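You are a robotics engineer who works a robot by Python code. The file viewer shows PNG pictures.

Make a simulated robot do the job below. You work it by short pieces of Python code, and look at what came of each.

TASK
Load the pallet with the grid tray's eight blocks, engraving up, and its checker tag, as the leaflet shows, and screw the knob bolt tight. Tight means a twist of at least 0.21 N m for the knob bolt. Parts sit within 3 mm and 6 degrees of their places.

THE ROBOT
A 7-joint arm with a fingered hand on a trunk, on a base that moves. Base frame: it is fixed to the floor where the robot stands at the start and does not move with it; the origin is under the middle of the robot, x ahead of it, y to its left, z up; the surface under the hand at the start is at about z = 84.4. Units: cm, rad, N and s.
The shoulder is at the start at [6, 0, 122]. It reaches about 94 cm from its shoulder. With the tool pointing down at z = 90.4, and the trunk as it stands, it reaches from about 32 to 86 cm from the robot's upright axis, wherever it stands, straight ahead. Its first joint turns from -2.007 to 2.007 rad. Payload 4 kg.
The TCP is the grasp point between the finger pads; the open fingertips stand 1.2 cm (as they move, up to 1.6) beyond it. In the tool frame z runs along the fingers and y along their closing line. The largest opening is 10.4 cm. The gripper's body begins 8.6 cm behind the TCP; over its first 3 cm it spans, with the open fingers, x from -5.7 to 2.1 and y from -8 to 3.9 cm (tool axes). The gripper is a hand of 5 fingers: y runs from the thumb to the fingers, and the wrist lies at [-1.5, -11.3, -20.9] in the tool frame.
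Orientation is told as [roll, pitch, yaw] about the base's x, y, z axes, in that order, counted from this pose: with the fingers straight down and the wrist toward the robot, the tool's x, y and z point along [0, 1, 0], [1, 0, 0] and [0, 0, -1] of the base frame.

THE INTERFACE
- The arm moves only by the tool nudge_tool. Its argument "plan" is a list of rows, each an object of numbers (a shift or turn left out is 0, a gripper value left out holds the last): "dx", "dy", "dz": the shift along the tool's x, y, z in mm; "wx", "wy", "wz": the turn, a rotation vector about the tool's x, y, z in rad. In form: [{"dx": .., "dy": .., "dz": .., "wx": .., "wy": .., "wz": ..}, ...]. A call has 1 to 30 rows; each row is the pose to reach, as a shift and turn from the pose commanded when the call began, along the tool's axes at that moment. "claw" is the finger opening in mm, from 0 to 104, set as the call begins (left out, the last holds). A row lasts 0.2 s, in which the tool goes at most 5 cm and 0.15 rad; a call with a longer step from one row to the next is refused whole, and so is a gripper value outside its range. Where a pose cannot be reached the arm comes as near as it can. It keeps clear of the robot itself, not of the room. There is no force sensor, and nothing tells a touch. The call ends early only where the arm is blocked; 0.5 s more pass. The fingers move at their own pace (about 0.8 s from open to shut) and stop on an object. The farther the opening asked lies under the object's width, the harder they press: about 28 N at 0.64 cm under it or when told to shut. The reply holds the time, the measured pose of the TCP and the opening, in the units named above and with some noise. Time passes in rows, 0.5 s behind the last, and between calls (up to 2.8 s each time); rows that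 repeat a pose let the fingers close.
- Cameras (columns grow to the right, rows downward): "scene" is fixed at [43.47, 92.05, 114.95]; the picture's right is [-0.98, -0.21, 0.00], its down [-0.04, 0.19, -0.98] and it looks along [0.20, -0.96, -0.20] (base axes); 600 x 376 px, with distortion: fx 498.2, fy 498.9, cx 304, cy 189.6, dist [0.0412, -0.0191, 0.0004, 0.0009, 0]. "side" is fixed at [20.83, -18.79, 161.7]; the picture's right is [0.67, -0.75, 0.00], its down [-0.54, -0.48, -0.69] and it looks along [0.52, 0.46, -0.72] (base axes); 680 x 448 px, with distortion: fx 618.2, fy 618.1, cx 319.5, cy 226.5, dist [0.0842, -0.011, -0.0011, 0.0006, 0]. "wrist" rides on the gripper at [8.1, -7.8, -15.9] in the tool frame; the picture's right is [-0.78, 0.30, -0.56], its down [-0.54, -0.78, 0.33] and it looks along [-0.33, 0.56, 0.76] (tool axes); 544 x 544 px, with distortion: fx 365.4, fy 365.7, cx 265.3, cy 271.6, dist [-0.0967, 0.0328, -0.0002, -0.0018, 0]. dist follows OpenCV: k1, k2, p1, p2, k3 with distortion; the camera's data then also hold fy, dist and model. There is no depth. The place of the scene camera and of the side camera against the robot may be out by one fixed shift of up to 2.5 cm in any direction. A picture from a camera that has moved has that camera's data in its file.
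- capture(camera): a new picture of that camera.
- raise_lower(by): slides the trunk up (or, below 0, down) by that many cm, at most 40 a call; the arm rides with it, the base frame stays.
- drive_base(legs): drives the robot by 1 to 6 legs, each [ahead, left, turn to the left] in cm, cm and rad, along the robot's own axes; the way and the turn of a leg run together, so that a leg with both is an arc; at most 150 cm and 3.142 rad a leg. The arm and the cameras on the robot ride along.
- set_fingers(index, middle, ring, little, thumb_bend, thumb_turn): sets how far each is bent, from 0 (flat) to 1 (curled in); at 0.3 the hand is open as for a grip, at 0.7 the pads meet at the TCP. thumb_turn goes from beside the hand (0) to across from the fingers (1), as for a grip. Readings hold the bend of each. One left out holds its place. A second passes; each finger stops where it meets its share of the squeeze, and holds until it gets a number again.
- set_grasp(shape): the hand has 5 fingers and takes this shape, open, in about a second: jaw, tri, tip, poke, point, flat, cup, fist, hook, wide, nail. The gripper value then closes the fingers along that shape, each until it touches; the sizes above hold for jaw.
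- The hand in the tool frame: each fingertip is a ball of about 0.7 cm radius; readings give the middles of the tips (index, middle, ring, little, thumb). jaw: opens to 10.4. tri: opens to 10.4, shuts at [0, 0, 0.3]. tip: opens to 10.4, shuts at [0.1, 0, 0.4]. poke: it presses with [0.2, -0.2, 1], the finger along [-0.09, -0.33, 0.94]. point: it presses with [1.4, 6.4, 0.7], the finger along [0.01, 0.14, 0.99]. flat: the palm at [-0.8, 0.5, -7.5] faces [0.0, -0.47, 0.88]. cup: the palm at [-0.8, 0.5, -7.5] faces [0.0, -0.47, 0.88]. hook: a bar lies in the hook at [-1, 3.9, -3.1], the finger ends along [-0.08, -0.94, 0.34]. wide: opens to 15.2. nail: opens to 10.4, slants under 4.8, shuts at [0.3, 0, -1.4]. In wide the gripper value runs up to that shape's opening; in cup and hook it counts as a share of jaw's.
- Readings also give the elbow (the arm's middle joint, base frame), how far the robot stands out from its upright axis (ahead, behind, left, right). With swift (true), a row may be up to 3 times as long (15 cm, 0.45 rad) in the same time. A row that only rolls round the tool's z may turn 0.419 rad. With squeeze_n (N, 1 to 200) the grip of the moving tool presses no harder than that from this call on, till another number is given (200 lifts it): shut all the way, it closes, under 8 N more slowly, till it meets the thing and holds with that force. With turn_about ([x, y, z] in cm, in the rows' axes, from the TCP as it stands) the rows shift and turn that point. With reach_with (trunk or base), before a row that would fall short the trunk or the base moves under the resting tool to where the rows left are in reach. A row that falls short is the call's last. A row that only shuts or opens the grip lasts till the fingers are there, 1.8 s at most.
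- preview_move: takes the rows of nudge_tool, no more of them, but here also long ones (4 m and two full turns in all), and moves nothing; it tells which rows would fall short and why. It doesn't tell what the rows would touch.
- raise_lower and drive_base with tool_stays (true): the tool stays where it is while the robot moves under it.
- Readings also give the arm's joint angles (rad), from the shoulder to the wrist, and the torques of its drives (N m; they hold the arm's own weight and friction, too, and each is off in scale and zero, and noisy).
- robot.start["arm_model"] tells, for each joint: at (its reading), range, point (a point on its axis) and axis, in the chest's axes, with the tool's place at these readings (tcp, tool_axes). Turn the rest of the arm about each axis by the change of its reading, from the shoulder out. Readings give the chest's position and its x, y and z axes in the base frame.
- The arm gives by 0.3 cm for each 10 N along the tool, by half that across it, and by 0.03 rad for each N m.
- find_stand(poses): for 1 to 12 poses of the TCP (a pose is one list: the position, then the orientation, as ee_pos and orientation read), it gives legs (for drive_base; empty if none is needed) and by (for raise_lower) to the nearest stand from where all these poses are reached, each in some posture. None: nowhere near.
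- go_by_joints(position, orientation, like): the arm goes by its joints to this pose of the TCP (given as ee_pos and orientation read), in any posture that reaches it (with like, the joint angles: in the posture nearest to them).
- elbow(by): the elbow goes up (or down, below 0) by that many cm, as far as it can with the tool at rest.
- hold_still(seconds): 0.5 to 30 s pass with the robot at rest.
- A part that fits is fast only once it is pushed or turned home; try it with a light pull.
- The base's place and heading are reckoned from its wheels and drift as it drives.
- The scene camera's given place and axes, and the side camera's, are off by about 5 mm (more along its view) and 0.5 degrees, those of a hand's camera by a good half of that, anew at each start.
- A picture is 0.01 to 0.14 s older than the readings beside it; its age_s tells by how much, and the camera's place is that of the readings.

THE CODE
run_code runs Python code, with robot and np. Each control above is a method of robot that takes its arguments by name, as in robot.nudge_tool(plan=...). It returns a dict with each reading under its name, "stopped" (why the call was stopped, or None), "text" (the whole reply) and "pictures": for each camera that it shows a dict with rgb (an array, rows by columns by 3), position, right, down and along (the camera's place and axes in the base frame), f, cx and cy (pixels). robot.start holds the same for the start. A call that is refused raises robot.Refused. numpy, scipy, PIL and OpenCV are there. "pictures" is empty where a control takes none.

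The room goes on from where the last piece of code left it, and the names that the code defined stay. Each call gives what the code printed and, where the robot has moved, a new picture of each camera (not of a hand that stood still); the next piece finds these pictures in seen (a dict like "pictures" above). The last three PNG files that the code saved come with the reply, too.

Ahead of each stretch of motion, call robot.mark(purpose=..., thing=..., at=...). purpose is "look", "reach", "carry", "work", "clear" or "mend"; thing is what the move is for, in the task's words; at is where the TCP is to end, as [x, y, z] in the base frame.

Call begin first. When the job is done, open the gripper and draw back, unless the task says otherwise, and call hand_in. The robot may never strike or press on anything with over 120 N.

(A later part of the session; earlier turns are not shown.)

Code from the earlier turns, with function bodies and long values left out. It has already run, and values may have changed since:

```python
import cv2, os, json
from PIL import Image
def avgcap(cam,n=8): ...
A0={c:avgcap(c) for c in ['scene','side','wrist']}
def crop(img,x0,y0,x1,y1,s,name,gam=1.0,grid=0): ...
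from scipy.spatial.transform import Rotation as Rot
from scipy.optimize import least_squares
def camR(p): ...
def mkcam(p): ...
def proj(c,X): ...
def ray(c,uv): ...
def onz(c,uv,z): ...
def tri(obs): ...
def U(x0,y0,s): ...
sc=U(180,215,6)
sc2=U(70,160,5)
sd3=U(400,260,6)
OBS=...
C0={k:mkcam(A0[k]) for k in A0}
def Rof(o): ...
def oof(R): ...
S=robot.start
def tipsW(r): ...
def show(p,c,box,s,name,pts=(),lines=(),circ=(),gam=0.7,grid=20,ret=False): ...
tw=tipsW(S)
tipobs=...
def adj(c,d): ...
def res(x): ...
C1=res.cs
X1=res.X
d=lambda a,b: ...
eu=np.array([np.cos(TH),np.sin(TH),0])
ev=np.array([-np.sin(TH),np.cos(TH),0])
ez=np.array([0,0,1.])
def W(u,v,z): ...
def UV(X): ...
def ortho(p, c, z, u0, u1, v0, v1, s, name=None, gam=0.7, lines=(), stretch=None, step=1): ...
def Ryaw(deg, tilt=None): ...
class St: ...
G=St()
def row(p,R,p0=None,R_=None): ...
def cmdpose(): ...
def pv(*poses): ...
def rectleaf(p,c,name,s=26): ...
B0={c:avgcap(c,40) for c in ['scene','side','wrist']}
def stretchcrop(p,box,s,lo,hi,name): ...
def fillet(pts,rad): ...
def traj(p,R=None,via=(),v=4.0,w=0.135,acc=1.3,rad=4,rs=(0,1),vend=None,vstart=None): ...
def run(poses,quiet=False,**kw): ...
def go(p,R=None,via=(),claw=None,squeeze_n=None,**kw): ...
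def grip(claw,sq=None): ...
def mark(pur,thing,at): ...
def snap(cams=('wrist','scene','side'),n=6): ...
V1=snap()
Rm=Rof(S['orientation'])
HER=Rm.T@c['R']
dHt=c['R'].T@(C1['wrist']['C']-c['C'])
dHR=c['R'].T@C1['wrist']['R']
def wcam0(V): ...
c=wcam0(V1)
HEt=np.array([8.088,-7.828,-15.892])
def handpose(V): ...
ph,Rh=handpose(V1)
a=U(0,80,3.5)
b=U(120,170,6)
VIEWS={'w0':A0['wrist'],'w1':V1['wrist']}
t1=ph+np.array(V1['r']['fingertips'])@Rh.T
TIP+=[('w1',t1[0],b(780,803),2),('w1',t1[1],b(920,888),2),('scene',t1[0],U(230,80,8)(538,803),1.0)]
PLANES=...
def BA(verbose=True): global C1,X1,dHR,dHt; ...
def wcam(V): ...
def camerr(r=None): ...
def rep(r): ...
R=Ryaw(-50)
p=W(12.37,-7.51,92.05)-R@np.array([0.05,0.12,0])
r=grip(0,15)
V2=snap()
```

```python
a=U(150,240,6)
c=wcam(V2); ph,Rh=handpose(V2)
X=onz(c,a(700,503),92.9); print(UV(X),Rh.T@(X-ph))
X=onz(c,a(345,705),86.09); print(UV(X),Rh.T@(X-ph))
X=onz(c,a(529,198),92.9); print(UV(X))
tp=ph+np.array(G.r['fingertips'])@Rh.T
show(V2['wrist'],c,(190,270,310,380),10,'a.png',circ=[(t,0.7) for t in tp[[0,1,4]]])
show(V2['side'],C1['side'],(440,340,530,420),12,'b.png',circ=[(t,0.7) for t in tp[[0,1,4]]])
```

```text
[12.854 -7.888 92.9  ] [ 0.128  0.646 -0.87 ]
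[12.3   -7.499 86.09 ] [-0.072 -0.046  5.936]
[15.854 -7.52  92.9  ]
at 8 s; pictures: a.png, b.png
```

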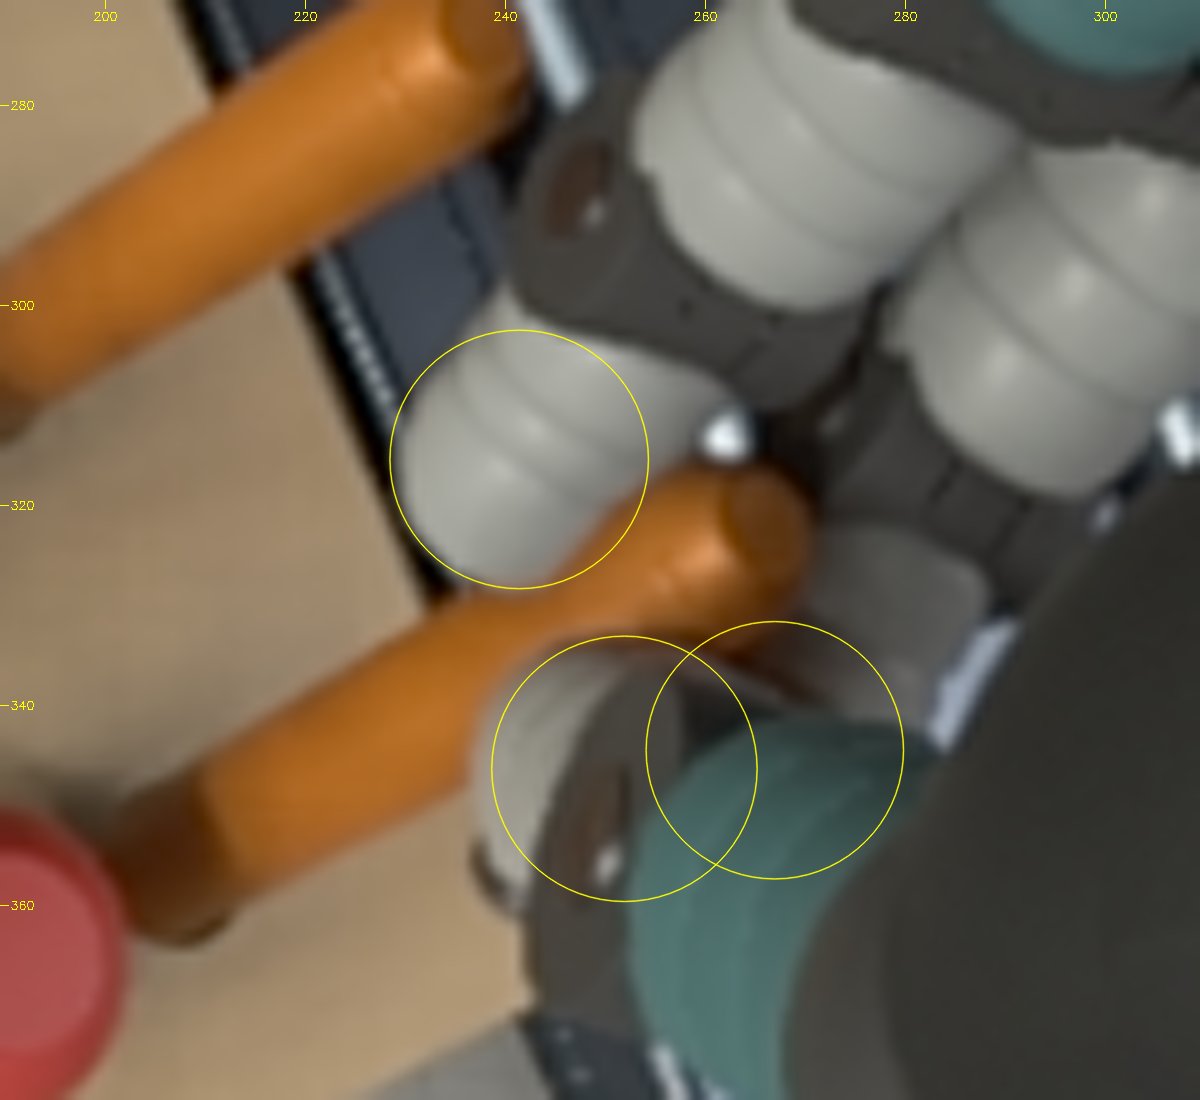

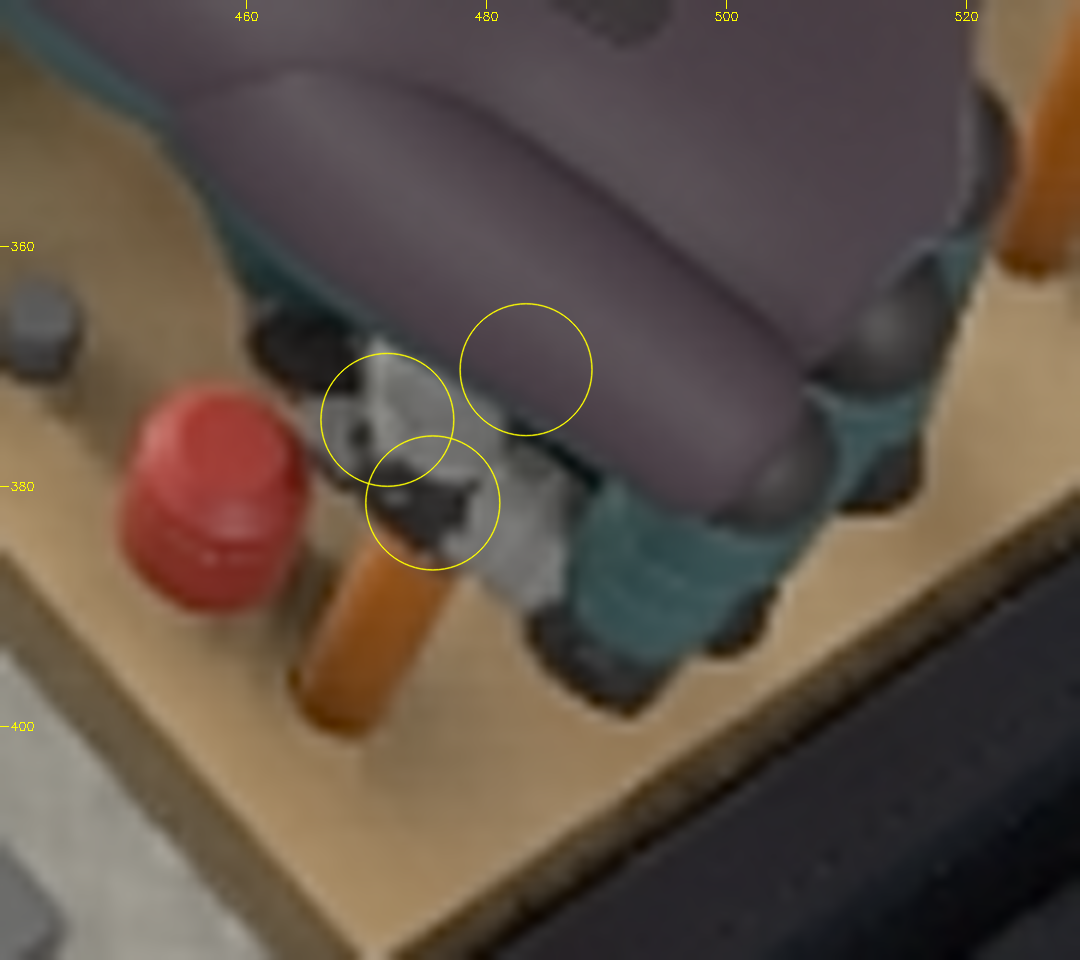

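```python
mark('mend','post',G.p+[0,0,2.8])
grip(24)
go(G.p+[0,0,2.8],v=2)
r=robot.set_grasp(shape='tip'); G.r=r; print(r['fingertips'])
r=go(G.p+[0,0,-0.3],claw=20); 
r=G.r; print(r['fingertips'],r['bend'])
V3=snap()
c=wcam(V3); ph,Rh=handpose(V3); tp=ph+np.array(G.r['fingertips'])@Rh.T
show(V3['wrist'],c,(150,240,340,420),6,'a.png',circ=[(t,0.7) for t in tp[[0,4]]],pts=[X1['p0'],X1['p1']])
show(V3['scene'],C1['scene'],(270,130,340,245),10,'b.png',circ=[(t,0.7) for t in tp[[0,4]]],pts=[X1['p0'],X1['p1']])
```

```text
t 8.8 cmd [12.255 -7.45  92.05 ] err(uvz) [ 0.078 -0.045 -0.011] rot [-0.003 -0.006  0.005] w 2.58 
t 10.1 cmd [12.255 -7.45  94.85 ] err(uvz) [ 0.011  0.018 -0.148] rot [-0.002 -0.004  0.003] w 2.6 
[[0.02, 5.84, 0.19], [-0.88, -0.38, -4.58], [-2.53, -0.65, -5.56], [-3.73, -0.73, -6.17], [-0.05, -5.92, 0.17]]
t 11.9 cmd [12.255 -7.45  94.55 ] err(uvz) [ 0.115 -0.117  0.04 ] rot [-0.004 -0.004  0.006] w 5.7 
[[-0.02, 3.63, 0.44], [-0.89, -0.39, -4.72], [-2.53, -0.65, -5.56], [-3.73, -0.73, -6.17], [-0.02, -3.18, 0.36]] [0.47, 0.93, 0.95, 0.97, 0.47, 1.0]
at 12 s; pictures: scene, wrist, side, a.png, b.png
```

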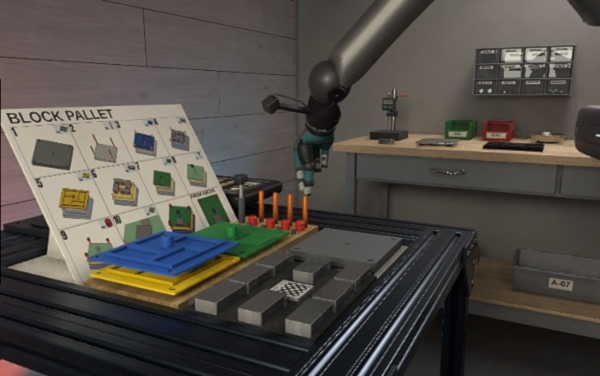

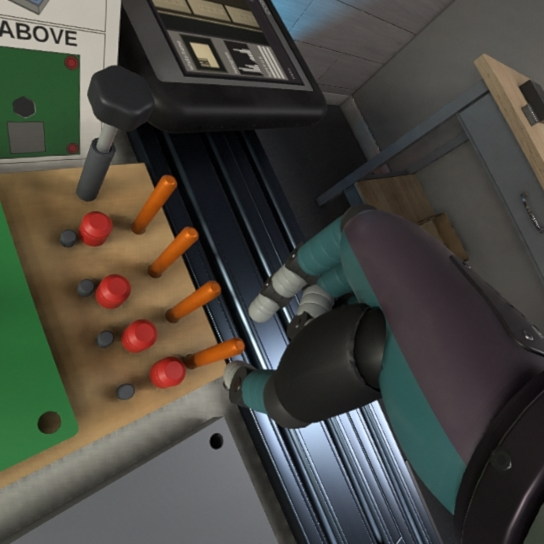

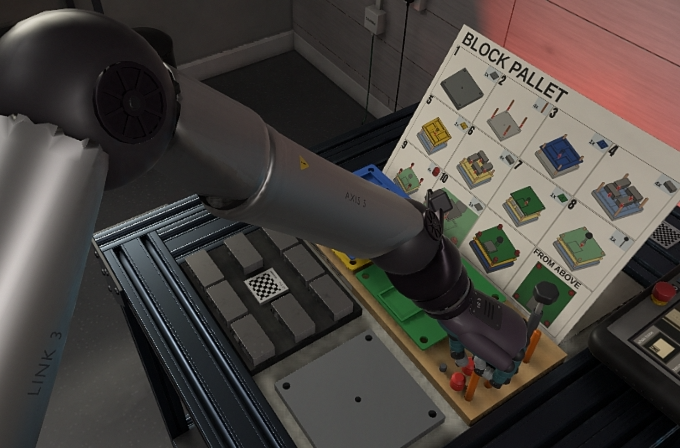

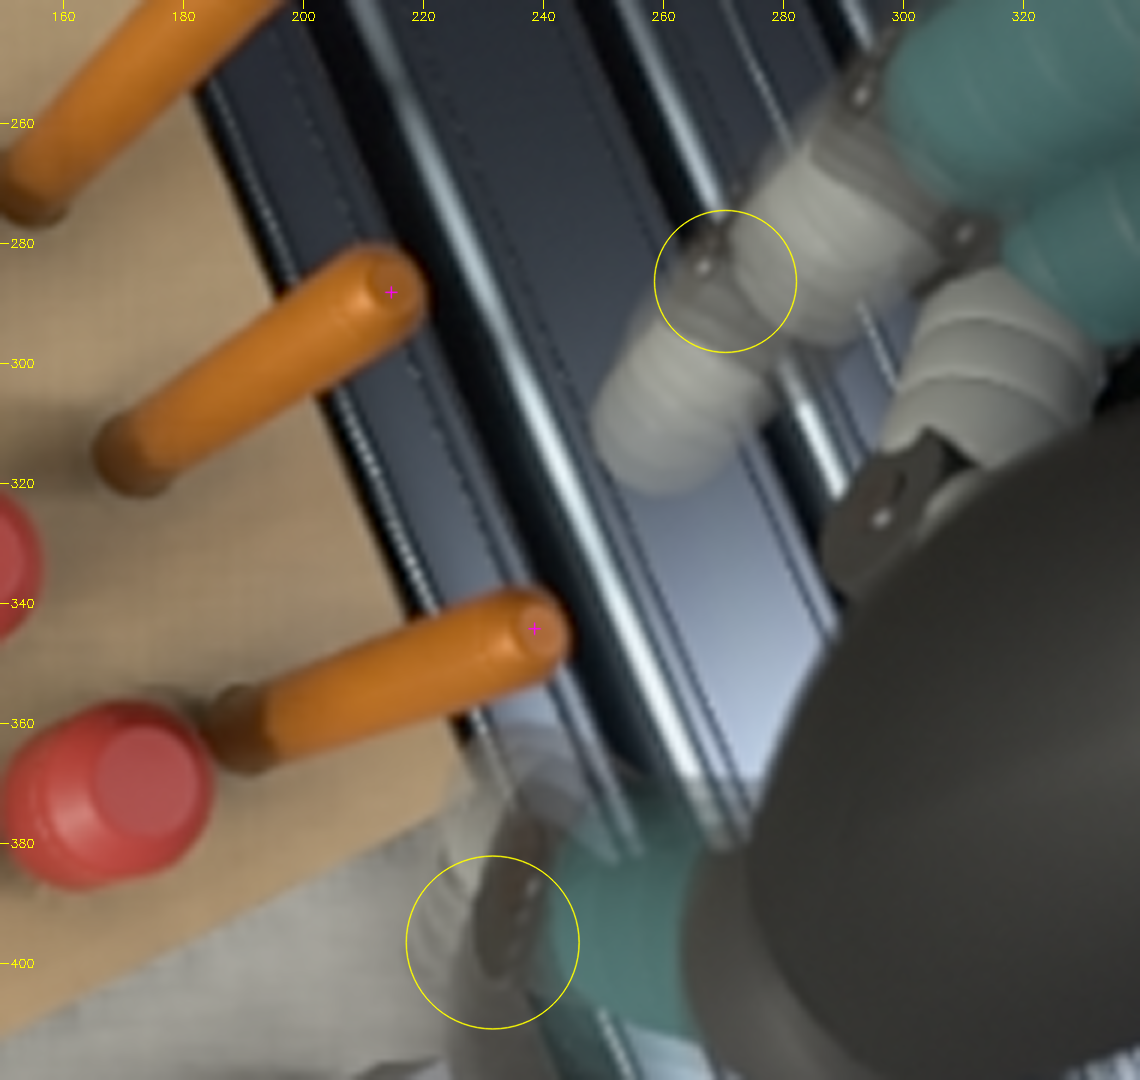

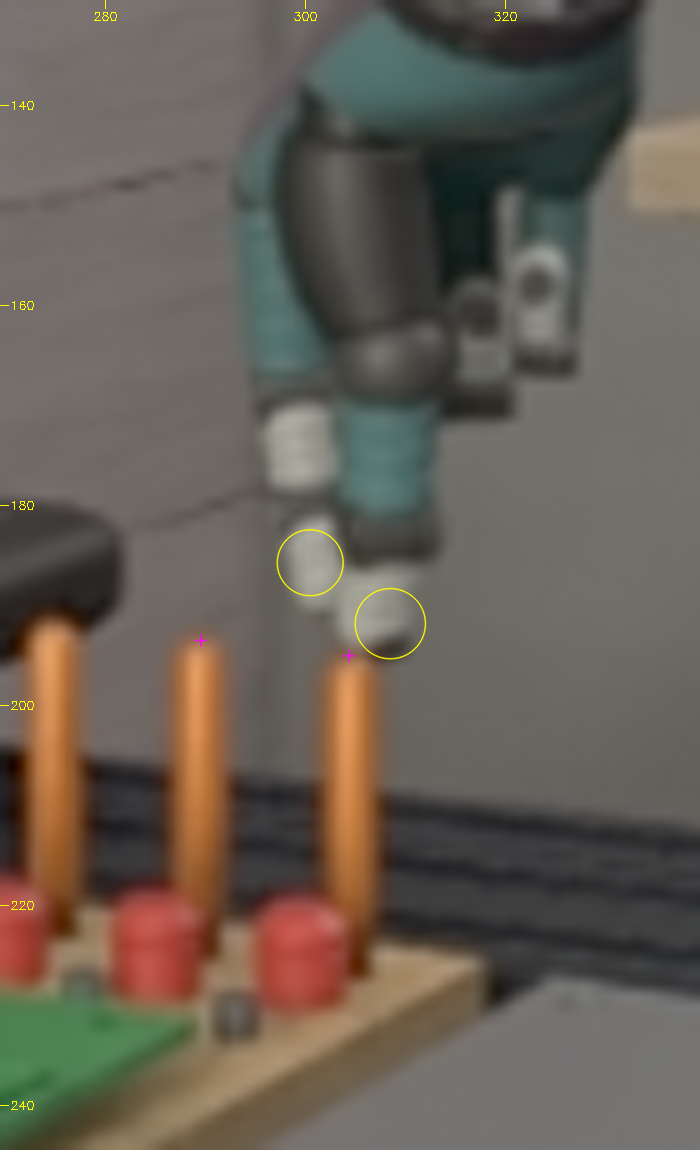

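```python
R=Ryaw(-50)
p=W(12.38,-7.52,92.05)-R@np.array([0.0,0.0,0])-0.06*eu+0.04*ev
mark('reach','post',p)
r=go(p,R,v=2); print(r['fingertips'])
r=grip(0,12); print(r['fingertips'],r['bend'],r['joint torques'])
V2=snap()
c=wcam(V2); ph,Rh=handpose(V2); tp=ph+np.array(G.r['fingertips'])@Rh.T
show(V2['wrist'],c,(180,260,320,390),8,'a.png',circ=[(t,0.7) for t in tp[[0,4]]],pts=[X1['p0'],X1['p1']])
show(V2['scene'],C1['scene'],(270,150,340,245),10,'b.png',pts=[X1['p0'],X1['p1']])
```

```text
t 13.5 cmd [12.32 -7.48 92.05] err(uvz) [ 0.085 -0.117  0.076] rot [-0.002 -0.004  0.005] w 1.85 
[[0.07, 1.54, 0.45], [-0.89, -0.39, -4.72], [-2.53, -0.65, -5.56], [-3.73, -0.73, -6.17], [-0.05, -1.86, 0.34]]
t 14.9 cmd [12.32 -7.48 92.05] err(uvz) [ 0.083 -0.137  0.051] rot [-0.003 -0.004  0.005] w 0.68 
[[0.16, 0.83, 0.41], [-0.9, -0.33, -5.29], [-2.41, -0.75, -6.09], [-3.47, -0.84, -6.67], [0.02, -0.97, 0.19]] [0.69, 0.97, 0.99, 1.0, 0.67, 1.0] [1.74, -21.12, -4.15, -3.96, -0.61, 0.14, 0.08]
at 15 s; pictures: scene, wrist, side, a.png, b.png
```

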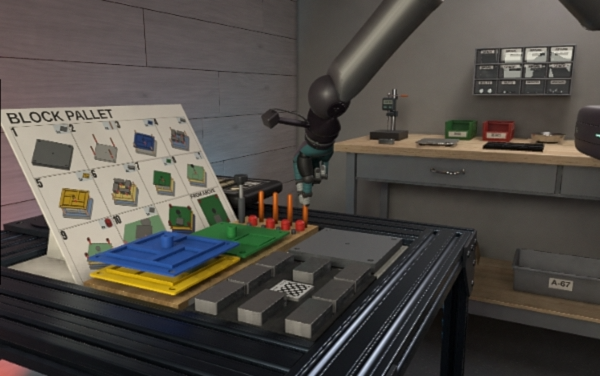

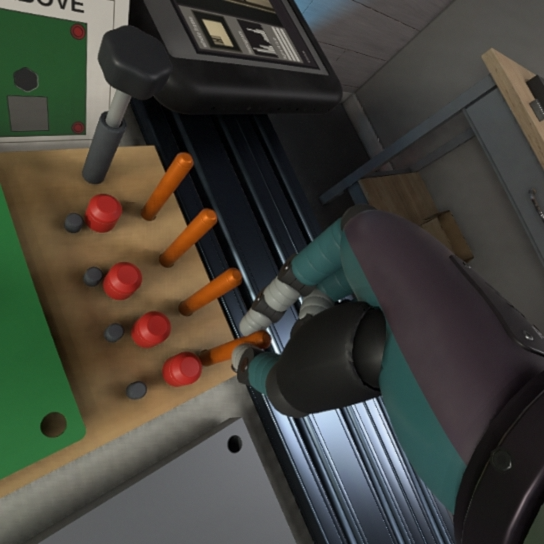

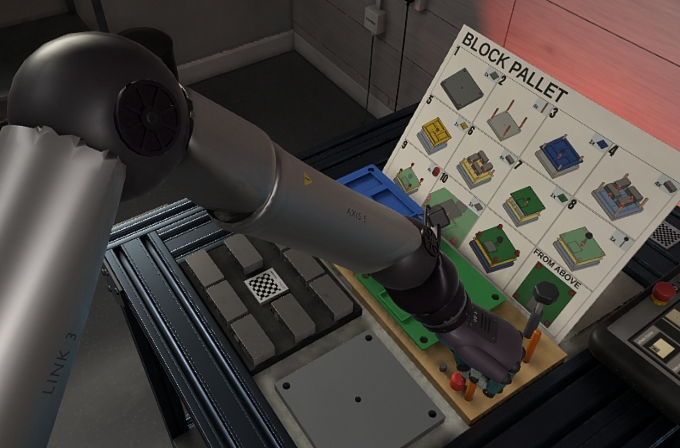

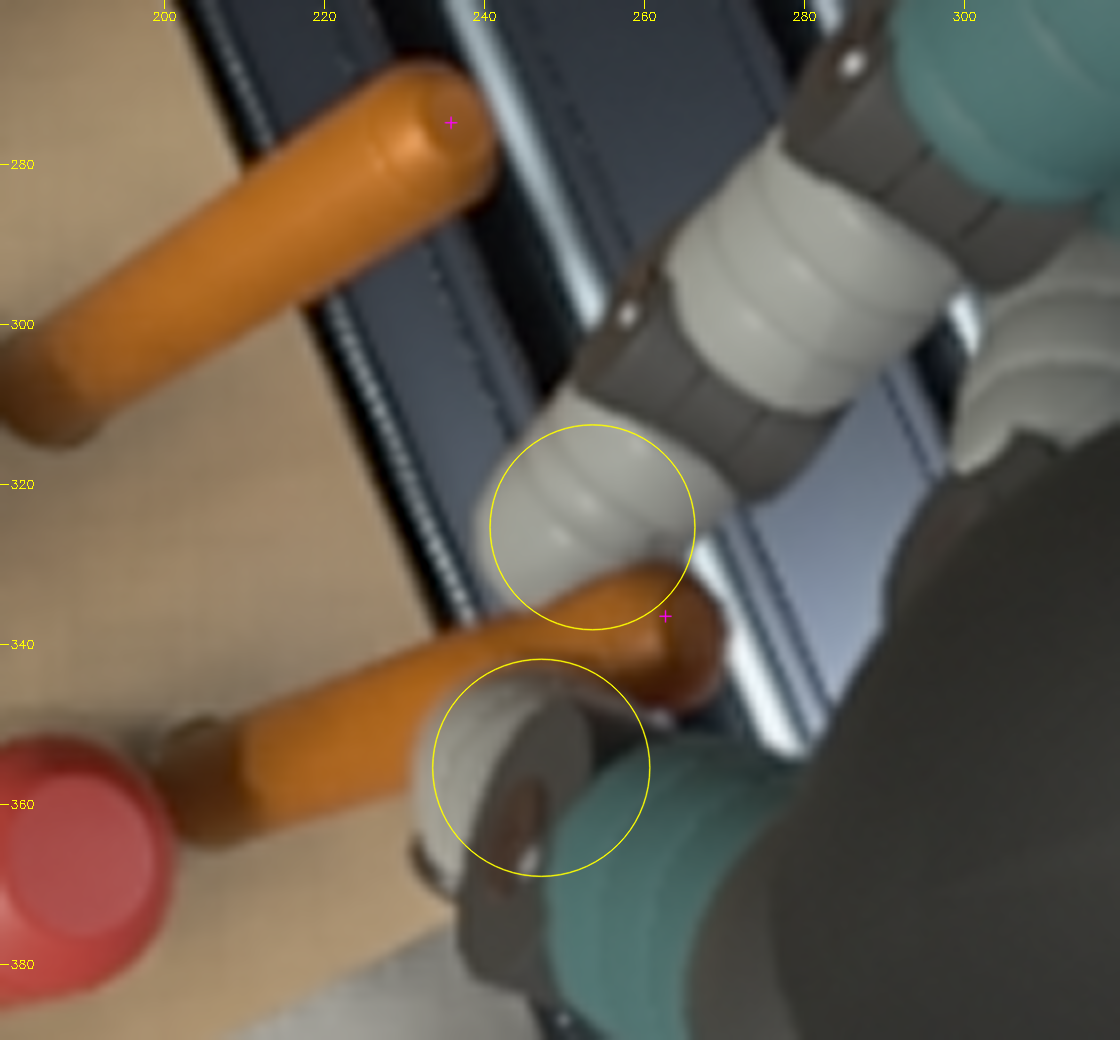

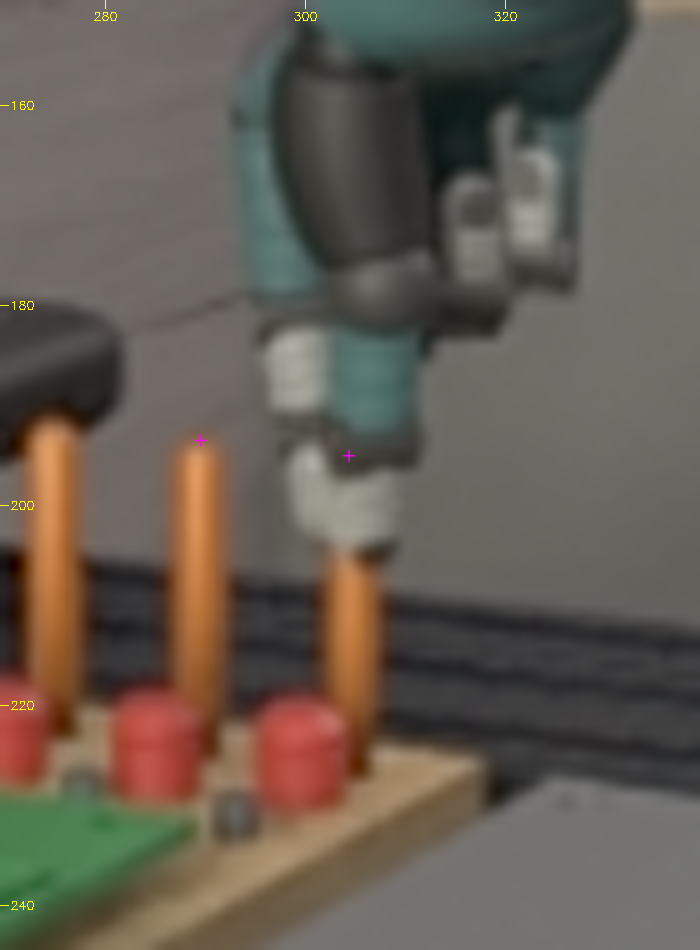

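```python
HOLE={'A':(6.84,6.85),'B':(-6.84,6.86),'C':(6.80,-6.81),'D':(-6.87,-6.81)}; ZB=86.52
R=Ryaw(-50); p=W(*HOLE['B'],95.2)
mark('carry','post',W(*HOLE['B'],92.3))
r=go(p,R,via=[G.p+[0,0,4.6]],rad=2,v=3.5); print(r['fingertips'])
V4=snap()
c=wcam(V4); ph,Rh=handpose(V4); tp=ph+np.array(G.r['fingertips'])@Rh.T
show(V4['wrist'],c,(150,280,300,420),8,'a.png',pts=[X1['hB']])
q=proj(C1['scene'],p); show(V4['scene'],C1['scene'],(q[0]-30,q[1]-20,q[0]+30,q[1]+70),12,'b.png',pts=[X1['hB']],grid=10)
q=proj(C1['side'],W(*HOLE['B'],90)); show(V4['side'],C1['side'],(q[0]-40,q[1]-40,q[0]+40,q[1]+40),12,'c.png',pts=[X1['hB']],grid=10)
```

```text
t 17.7 cmd [-6.84  6.86 95.2 ] err(uvz) [ 0.06  -0.242 -0.07 ] rot [-0.005 -0.005  0.005] w 0.63 
[[0.23, 0.89, 0.39], [-0.88, -0.2, -5.9], [-2.52, -0.47, -6.48], [-3.64, -0.56, -7.09], [0.16, -1.01, 0.14]]
at 18 s; pictures: scene, wrist, side, a.png, b.png, c.png
```

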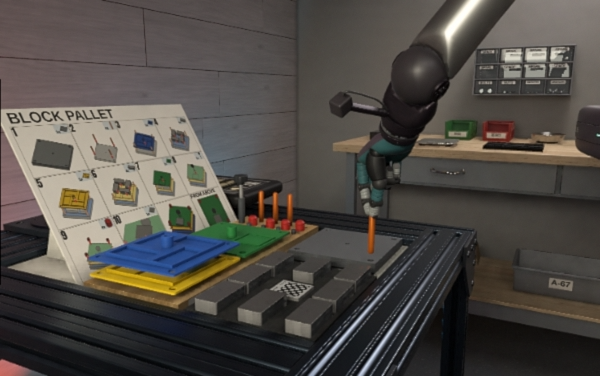

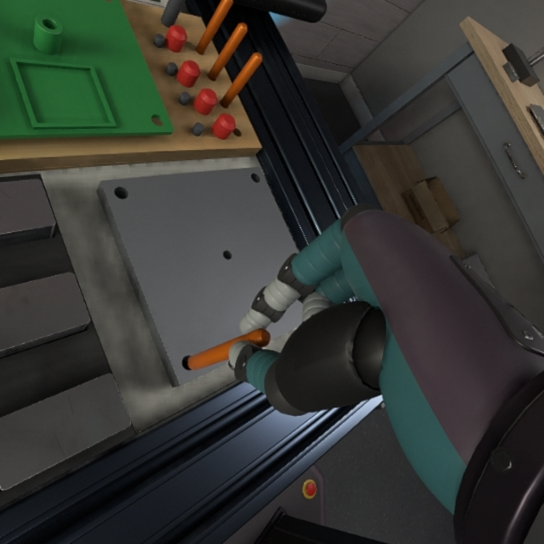

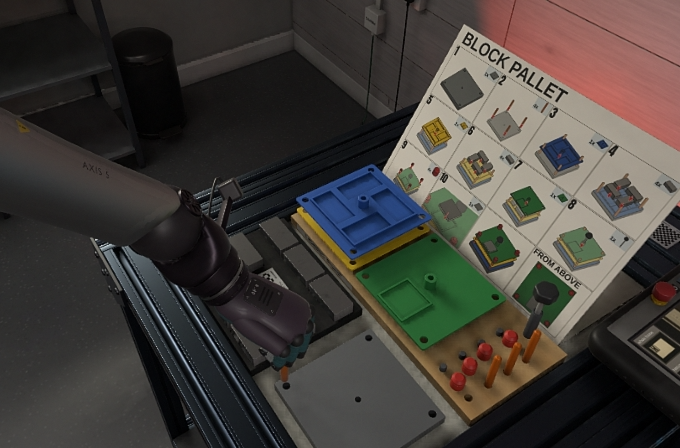

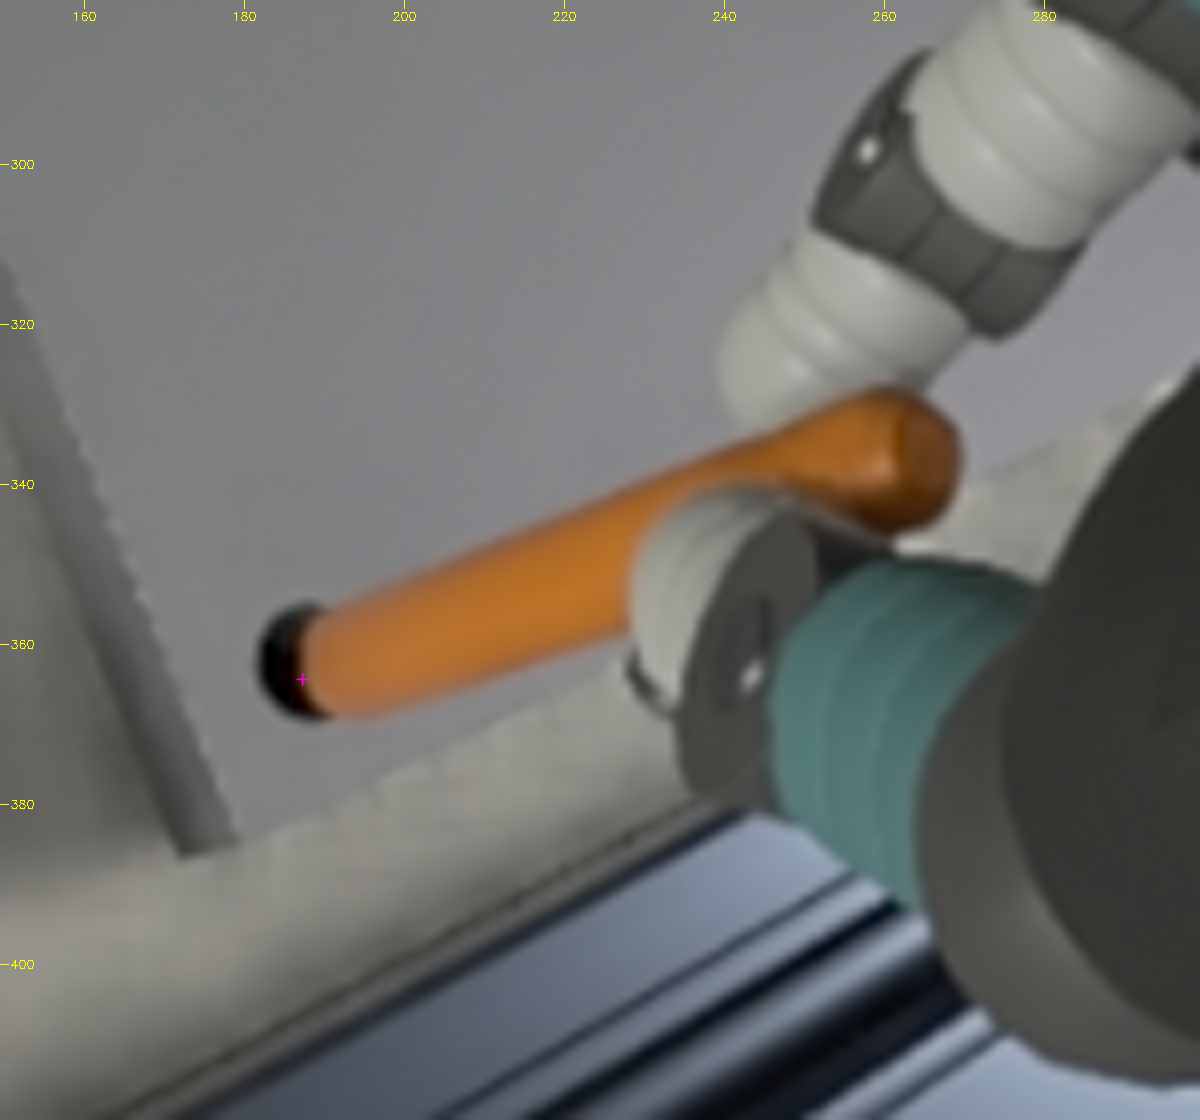

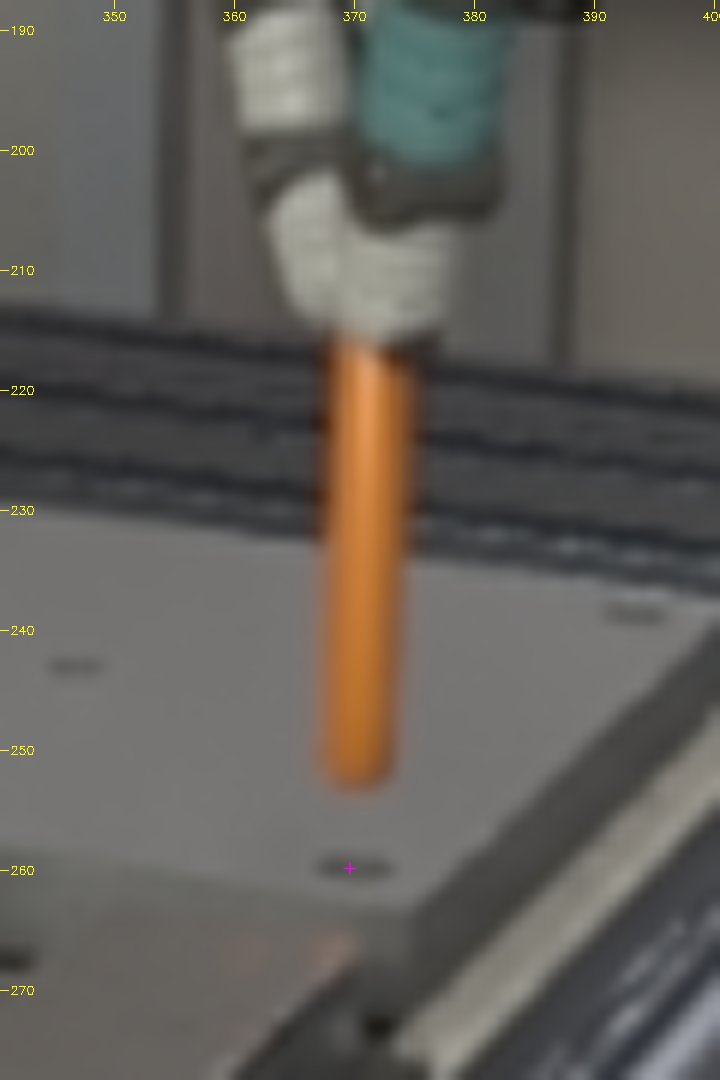

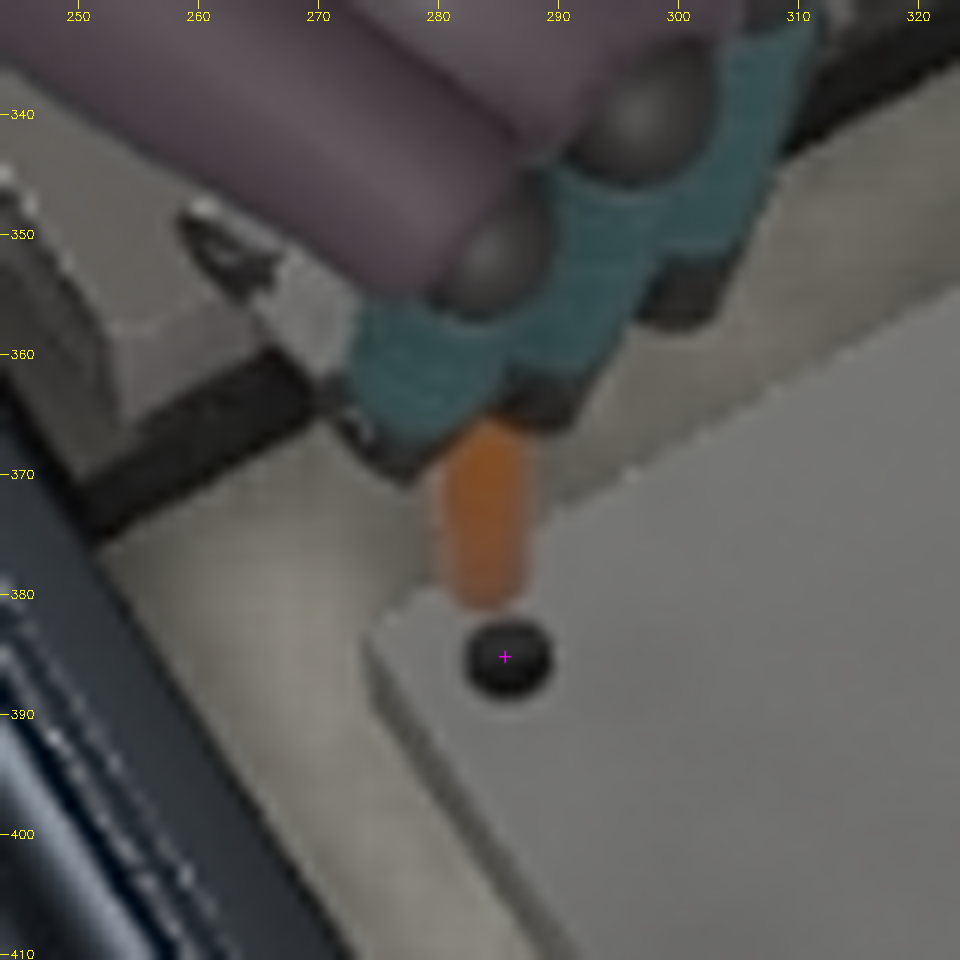

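```python
from scipy.ndimage import map_coordinates, gaussian_filter
def chan(p,kind):
    im=p['f32']
    if kind=='gray': return im.mean(2)
    if kind=='orange': return im[...,0]-im[...,2]
    if kind=='red': return im[...,0]-0.5*(im[...,1]+im[...,2])
    if kind=='blue': return im[...,2]-im[...,0]
    if kind=='green': return im[...,1]-0.5*(im[...,0]+im[...,2])
    if kind=='yellow': return 0.5*(im[...,0]+im[...,1])-im[...,2]
    if kind=='rgb': return im
def edges(I,q,n,rng,pol):
    # search along normals n from points q; pol=+1: value rises along n, -1: falls, 0: any
    t=np.arange(-rng-1,rng+1.01,0.25); P=q[:,None,:]+t[None,:,None]*n[:,None,:]
    tn=np.c_[-n[:,1],n[:,0]]
    def smp(J): return sum(map_coordinates(J,[P[...,1]+k*tn[:,1:2],P[...,0]+k*tn[:,0:1]],order=1,mode='nearest') for k in (-0.7,0,0.7))/3
    from scipy.ndimage import gaussian_filter1d as g1
    if I.ndim==3: g=np.sqrt(sum(g1(smp(I[...,k]),2,axis=1,order=1)**2 for k in range(3)))*4
    else:
        g=g1(smp(I),2,axis=1,order=1)*4; g=np.abs(g) if pol==0 else g*pol
    gw=g*np.exp(-0.5*(t/(1.5*rng))**2); gw[:,:4]=-1e9; gw[:,-4:]=-1e9
    i=np.argmax(gw,1); k=np.arange(len(q)); a,b,c=g[k,i-1],g[k,i],g[k,i+1]
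    den=a-2*b+c; off=np.where(den<-1e-9,0.5*(a-c)/np.minimum(den,-1e-9),0); ok=(np.abs(off)<=1)&(den<0)
    H,Wd=I.shape[:2]; ok&=(q[:,0]>2)&(q[:,0]<Wd-3)&(q[:,1]>2)&(q[:,1]<H-3)
    return q+(t[i]+0.25*np.clip(off,-1,1))[:,None]*n,np.where(ok,b,0)
def efit(model,x0,sig=None,rngs=(4,2.5,1.5,1.5),thr=3,fs=0.35):
    # model(x) -> list of (I,cam,P(N,3),Pout(N,3),pol): Pout is a point just outside the edge
    x=np.array(x0,float); x0=x.copy()
    for rng in rngs:
        D=[]
        for I,c,P,T,Po,pol in model(x):
            q=proj(c,P); t=proj(c,P+0.01*T)-q; n=np.c_[-t[:,1],t[:,0]]; n/=np.linalg.norm(n,axis=1)[:,None]+1e-12
            n*=np.sign(np.sum((proj(c,P+0.01*Po)-q)*n,1)+1e-12)[:,None]
            e,s=edges(I,q,n,rng,pol); w=(s>thr)*np.sqrt(np.clip(s/(np.percentile(s,75)+1e-6),0,1)); D.append((e,n,w))
        def res(y):
            o=[np.sum((proj(m[1],m[2])-e)*n,1)*w for m,(e,n,w) in zip(model(y),D)]
            if sig is not None: o.append((y-x0)/np.array(sig)*0.3)
            return np.concatenate(o)
        s=least_squares(res,x,loss='cauchy',f_scale=fs,x_scale='jac'); x=s.x
    rr=res(x)[:sum(len(d[2]) for d in D)]; w=np.concatenate([d[2] for d in D])
    efit.info=(round(float(np.median(np.abs(rr[w>0]))),2) if (w>0).any() else None,int((w>0).sum()),len(w)); efit.D=D
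    return x
def circ3(Xc,r,n=36,a=None,b=None,ang=None):
    a=eu if a is None else a; b=ev if b is None else b
    th=np.linspace(0,2*np.pi,n,endpoint=False) if ang is None else ang
    N=np.cos(th)[:,None]*a+np.sin(th)[:,None]*b; T=-np.sin(th)[:,None]*a+np.cos(th)[:,None]*b
    return Xc+r*N,T,N
def fithole(p,c,X,r,kind='gray',pol=1,sigr=0.1,rngs=(4,2.5,1.5,1.5),keep=None):
    I=chan(p,kind)
    def m(x):
        P,T,N=circ3(X+x[0]*eu+x[1]*ev,x[2])
        k=np.ones(len(P),bool) if keep is None else keep(N)
        return [(I,c,P[k],T[k],N[k],pol)]
    x=efit(m,[0,0,r],sig=[1,1,sigr],rngs=rngs); Xc=X+x[0]*eu+x[1]*ev
    return Xc,x[2],proj(c,Xc),efit.info
c=wcam(V4); VIEWS['w4']=V4['wrist']; C1['w4']=c
for k,r_ in (('hA',0.52),('hM',0.42),('hC',0.52),('hB',0.52),('g_mm',0.58)):
    keep=(lambda N:N@(c['C']-X1['hB'])/np.linalg.norm((c['C']-X1['hB'])[:2])>-0.2) if k=='hB' else None
    Xc,rr,uv,inf=fithole(V4['wrist'],c,X1[k],r_,'gray' if k[0]=='h' else 'green',keep=keep); print('w4',k,UV(Xc),round(rr,3),inf); OBS[k]['w4']=uv
for k,r_ in (('hA',0.52),('hM',0.42),('hC',0.52),('hB',0.52)):
    for cn,p in (('w0',B0['wrist']),('side',B0['side']),('scene',B0['scene']),('w1',V1['wrist'])):
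        if cn in OBS[k]:
            Xc,rr,uv,inf=fithole(p,C1[cn],X1[k],r_,rngs=(2,1.5,1.5)); print(cn,k,UV(Xc),round(rr,3),inf,uv-OBS[k][cn])
            if cn!='scene': OBS[k][cn]=uv
```

```text
w4 hA [ 6.927  6.672 86.525] 0.509 (0.05, 36, 36)
w4 hM [ 0.08  -0.123 86.528] 0.393 (0.02, 36, 36)
w4 hC [ 6.9   -7.039 86.515] 0.505 (0.08, 36, 36)
w4 hB [-6.735  6.723 86.53 ] 0.519 (0.04, 20, 20)
w4 g_mm [12.656  1.84  87.529] 0.432 (0.25, 28, 36)
w0 hA [ 6.847  6.778 86.525] 0.484 (0.05, 36, 36) [0.266 0.315]
side hA [ 6.838  6.801 86.525] 0.496 (0.03, 36, 36) [0.168 0.238]
scene hA [ 6.776  6.828 86.525] 0.515 (0.08, 36, 36) [0.415 0.034]
w0 hM [-0.027  0.008 86.528] 0.373 (0.03, 36, 36) [0.089 0.112]
side hM [-0.016 -0.01  86.528] 0.39 (0.02, 36, 36) [0.269 0.191]
scene hM [-0.087  0.023 86.528] 0.486 (0.1, 36, 36) [0.207 0.117]
w0 hC [ 6.78  -6.856 86.515] 0.48 (0.04, 36, 36) [0.265 0.149]
side hC [ 6.784 -6.839 86.515] 0.502 (0.03, 36, 36) [0.129 0.126]
scene hC [ 6.531 -6.361 86.515] 0.567 (0.1, 13, 36) [1.498 0.238]
w1 hC [ 6.761 -6.807 86.515] 0.507 (0.04, 36, 36) [0.08  0.147]
w0 hB [-6.806  6.849 86.53 ] 0.487 (0.06, 36, 36) [0.372 0.102]
side hB [-6.817  6.818 86.53 ] 0.499 (0.04, 36, 36) [0.147 0.197]
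scene hB [-6.881  6.809 86.53 ] 0.538 (0.06, 36, 36) [0.057 0.145]
at 18 s; pictures: none, as the robot has not moved
```

```python
import inspect
OBS['hC'].pop('scene'); OBS['g_mm'].pop('w4')
Xc,rr,uv,inf=fithole(V4['wrist'],c,X1['g_mm']+0.1*eu-0.15*ev,0.58,'green',pol=1,sigr=0.02); print(UV(Xc),rr,inf)
Xc,rr,uv,inf=fithole(B0['scene'],C1['scene'],W(-6.85,-6.85,86.52),0.52,rngs=(2,1.5,1.5)); print(UV(Xc),rr,inf)
CMD={'w1':(V1['p']+[0.14,0.18,0],V1['R']),'w4':(V4['p'],V4['R'])}
def BA(verbose=True,sp=0.08,sr=0.003):
    global C1,X1,dHt,dHR
    keys=[k for k in OBS if len(OBS[k])>1]; vk=list(VIEWS); cv={k:mkcam(VIEWS[k]) for k in vk}; cv.update(scene=C0['scene'],side=C0['side'])
    X0=np.array([X1[k] if k in X1 else tri([(C1.get(c,cv[c]),uv) for c,uv in OBS[k].items()])[0] for k in keys]); n0=21+6*len(vk)
    def res(x):
        sh=x[:3]; cs={'scene':adj(C0['scene'],x[3:9]+np.r_[sh,0,0,0]),'side':adj(C0['side'],x[9:15]+np.r_[sh,0,0,0])}
        o=[sh/1.3,x[3:6]/0.5,x[6:9]/0.007,x[9:12]/0.5,x[12:15]/0.007,x[15:18]/0.25,x[18:21]/0.005]
        dR=Rot.from_rotvec(x[18:21]).as_matrix()
        for i,k in enumerate(vk):
            c=dict(cv[k]); c['C']=c['C']+c['R']@x[15:18]; c['R']=c['R']@dR; d=x[21+6*i:27+6*i]; cs[k]=adj(c,d); o+=[d[:3]/sp,d[3:]/sr]
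        X=dict(zip(keys,x[n0:].reshape(-1,3)))
        for cn in cs:
            ks=[k for k in keys if cn in OBS[k]]
            if ks: o.append(((proj(cs[cn],np.array([X[k] for k in ks]))-np.array([OBS[k][cn] for k in ks]))/np.array([0.15 if (k[0]=='h' and cn!='scene') else 0.4 for k in ks])[:,None]).ravel())
        for cn,P,uv,sg in TIP:
            if cn in cv and cn[0]=='w':
                c=dict(cv[cn]); c['C']=c['C']+c['R']@x[15:18]; c['R']=c['R']@dR; o.append((proj(c,P)-uv)/sg)
            else: o.append((proj(cs[cn],P)-uv)/sg)
        for g in PLANES:
            z=np.array([X[k][2] for k in g if k in X]); o.append((z-z.mean())/0.02)
        res.cs=cs;res.X=X
        return np.concatenate(o)
    s=least_squares(res,np.r_[np.zeros(n0),X0.ravel()],loss='soft_l1',f_scale=2,x_scale='jac'); res(s.x)
    C1=res.cs; X1=res.X; dHt=s.x[15:18]; dHR=Rot.from_rotvec(s.x[18:21]).as_matrix()
    print('cost',s.cost,'HE',s.x[15:21]); print(s.x[21:n0].reshape(-1,6))
    for k in keys:
        if verbose or k[0] in 'hp': print(k,UV(X1[k]),{c:np.round(proj(C1[c],X1[k])-uv,1).tolist() for c,uv in OBS[k].items()})
BA(False)
def cylsil(c,A,d,r,ts):
    P=A+np.asarray(ts)[:,None]*d; v=P-c['C']; s=np.cross(d,v); s/=np.linalg.norm(s,axis=1)[:,None]
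    return np.r_[P+r*s,P-r*s],np.tile(d,(2*len(ts),1)),np.r_[s,-s]
def postmodel(V,cams,spec):
    Is={k:chan(V[k],'orange') for k in cams}
    def m(x):
        A=W(x[0],x[1],x[2]); d=ez+x[3]*eu+x[4]*ev; d/=np.linalg.norm(d); out=[]
        for k,c in cams.items():
            out.append((Is[k],c,*cylsil(c,A,d,x[5],np.linspace(0.5,spec[k],14)),-1))
            v=A-c['C']; a=v-(v@d)*d; a/=np.linalg.norm(a); b=np.cross(d,a)
            if k=='scene': out.append((Is[k],c,*circ3(A,x[5]*0.62,a=-a,b=b,ang=np.linspace(-0.7,0.7,5))[:2],np.tile(-d,(5,1)),-1))
            else: out.append((Is[k],c,*circ3(A+0.3*d,x[5],a=-a,b=b,ang=np.linspace(-1.2,1.2,9))[:2],np.tile(-d,(9,1))*0+circ3(A,1,a=-a,b=b,ang=np.linspace(-1.2,1.2,9))[2],-1))
        return out
    return m
def drawfit(V,cams,m,x,names=('a.png','b.png','c.png'),pad=25,s=9):
    for (k,c),nm in zip(cams.items(),names):
        P=np.concatenate([e[2] for e in m(x) if e[1] is c]); q=proj(c,P); lo=q.min(0)-pad; hi=q.max(0)+pad
        s_=min(s,1200/max(hi-lo)); s_=max(1,int(s_))
        im=show(V[k],c,(lo[0],lo[1],hi[0],hi[1]),s_,None,ret=True); x0,y0=max(int(lo[0]),0),max(int(lo[1]),0)
        for a in q: cv2.circle(im,tuple(int(v) for v in np.round(((a-[x0,y0]+0.5)*s_-0.5)*16)),24,(0,255,255),-1,cv2.LINE_AA,4)
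        Image.fromarray(im).save(nm)
cams={'wrist':C1['w4'],'scene':C1['scene'],'side':C1['side']}
m=postmodel(V4,cams,dict(wrist=3.8,scene=5,side=2.5))
x=efit(m,[-6.84,6.8,87.6,0,0,0.48]); print(x,efit.info); drawfit(V4,cams,m,x)
```

```text
[12.619  1.831 87.529] 0.41189099856471834 (0.21, 28, 36)
[-6.916 -6.497 86.52 ] 0.5572911324843447 (0.07, 36, 36)
cost 47.87432509422004 HE [ 0.233 -0.001 -0.088  0.     0.002  0.001]
[[ 0.011 -0.024  0.024 -0.     0.    -0.001]
 [ 0.007 -0.003 -0.02  -0.002 -0.     0.001]
 [-0.02   0.03   0.006  0.002  0.    -0.001]]
hA [ 6.834  6.758 86.521] {'side': [0.0, 0.1], 'scene': [0.3, -0.1], 'w0': [-0.1, -0.0], 'w4': [-0.0, -0.0]}
hB [-6.816  6.801 86.518] {'side': [0.0, -0.1], 'scene': [-0.3, 0.2], 'w0': [0.0, 0.1], 'w4': [-0.0, 0.0]}
hM [-0.014 -0.031 86.512] {'side': [-0.0, -0.0], 'scene': [-0.1, 0.1], 'w0': [0.0, -0.1], 'w4': [0.1, 0.0]}
hC [ 6.771 -6.875 86.523] {'side': [-0.1, 0.0], 'w0': [-0.0, -0.0], 'w1': [0.0, -0.0], 'w4': [-0.0, 0.0]}
p0 [12.387 -7.58  92.909] {'side': [0.4, 0.5], 'scene': [-0.0, -0.7], 'w1': [-0.3, 0.2]}
p1 [15.844 -7.582 92.904] {'side': [0.2, 0.1], 'scene': [0.3, -0.4], 'w1': [-0.2, 0.1]}
p2 [19.339 -7.541 92.908] {'side': [-0.1, 0.2], 'scene': [0.1, 0.1], 'w1': [-0.1, -0.1]}
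p3 [22.858 -7.55  92.898] {'side': [-0.3, -0.3], 'scene': [0.0, 0.0], 'w1': [0.2, -0.1]}
pb0 [12.37  -7.532 86.094] {'w1': [0.5, -0.2], 'side': [-0.5, -0.5], 'scene': [-0.1, 0.8]}
pb1 [15.916 -7.619 86.093] {'w1': [0.1, -0.1], 'side': [-0.3, -0.1]}
pb2 [19.444 -7.645 86.098] {'w1': [-0.0, -0.2], 'side': [-0.2, 0.2]}
pb3 [22.94  -7.652 86.096] {'w1': [0.0, -0.2], 'side': [-0.4, 0.2]}
[-6.922  7.091 87.895  0.003 -0.068  0.463] (0.09, 101, 107)
at 18 s; pictures: a.png, b.png, c.png
```

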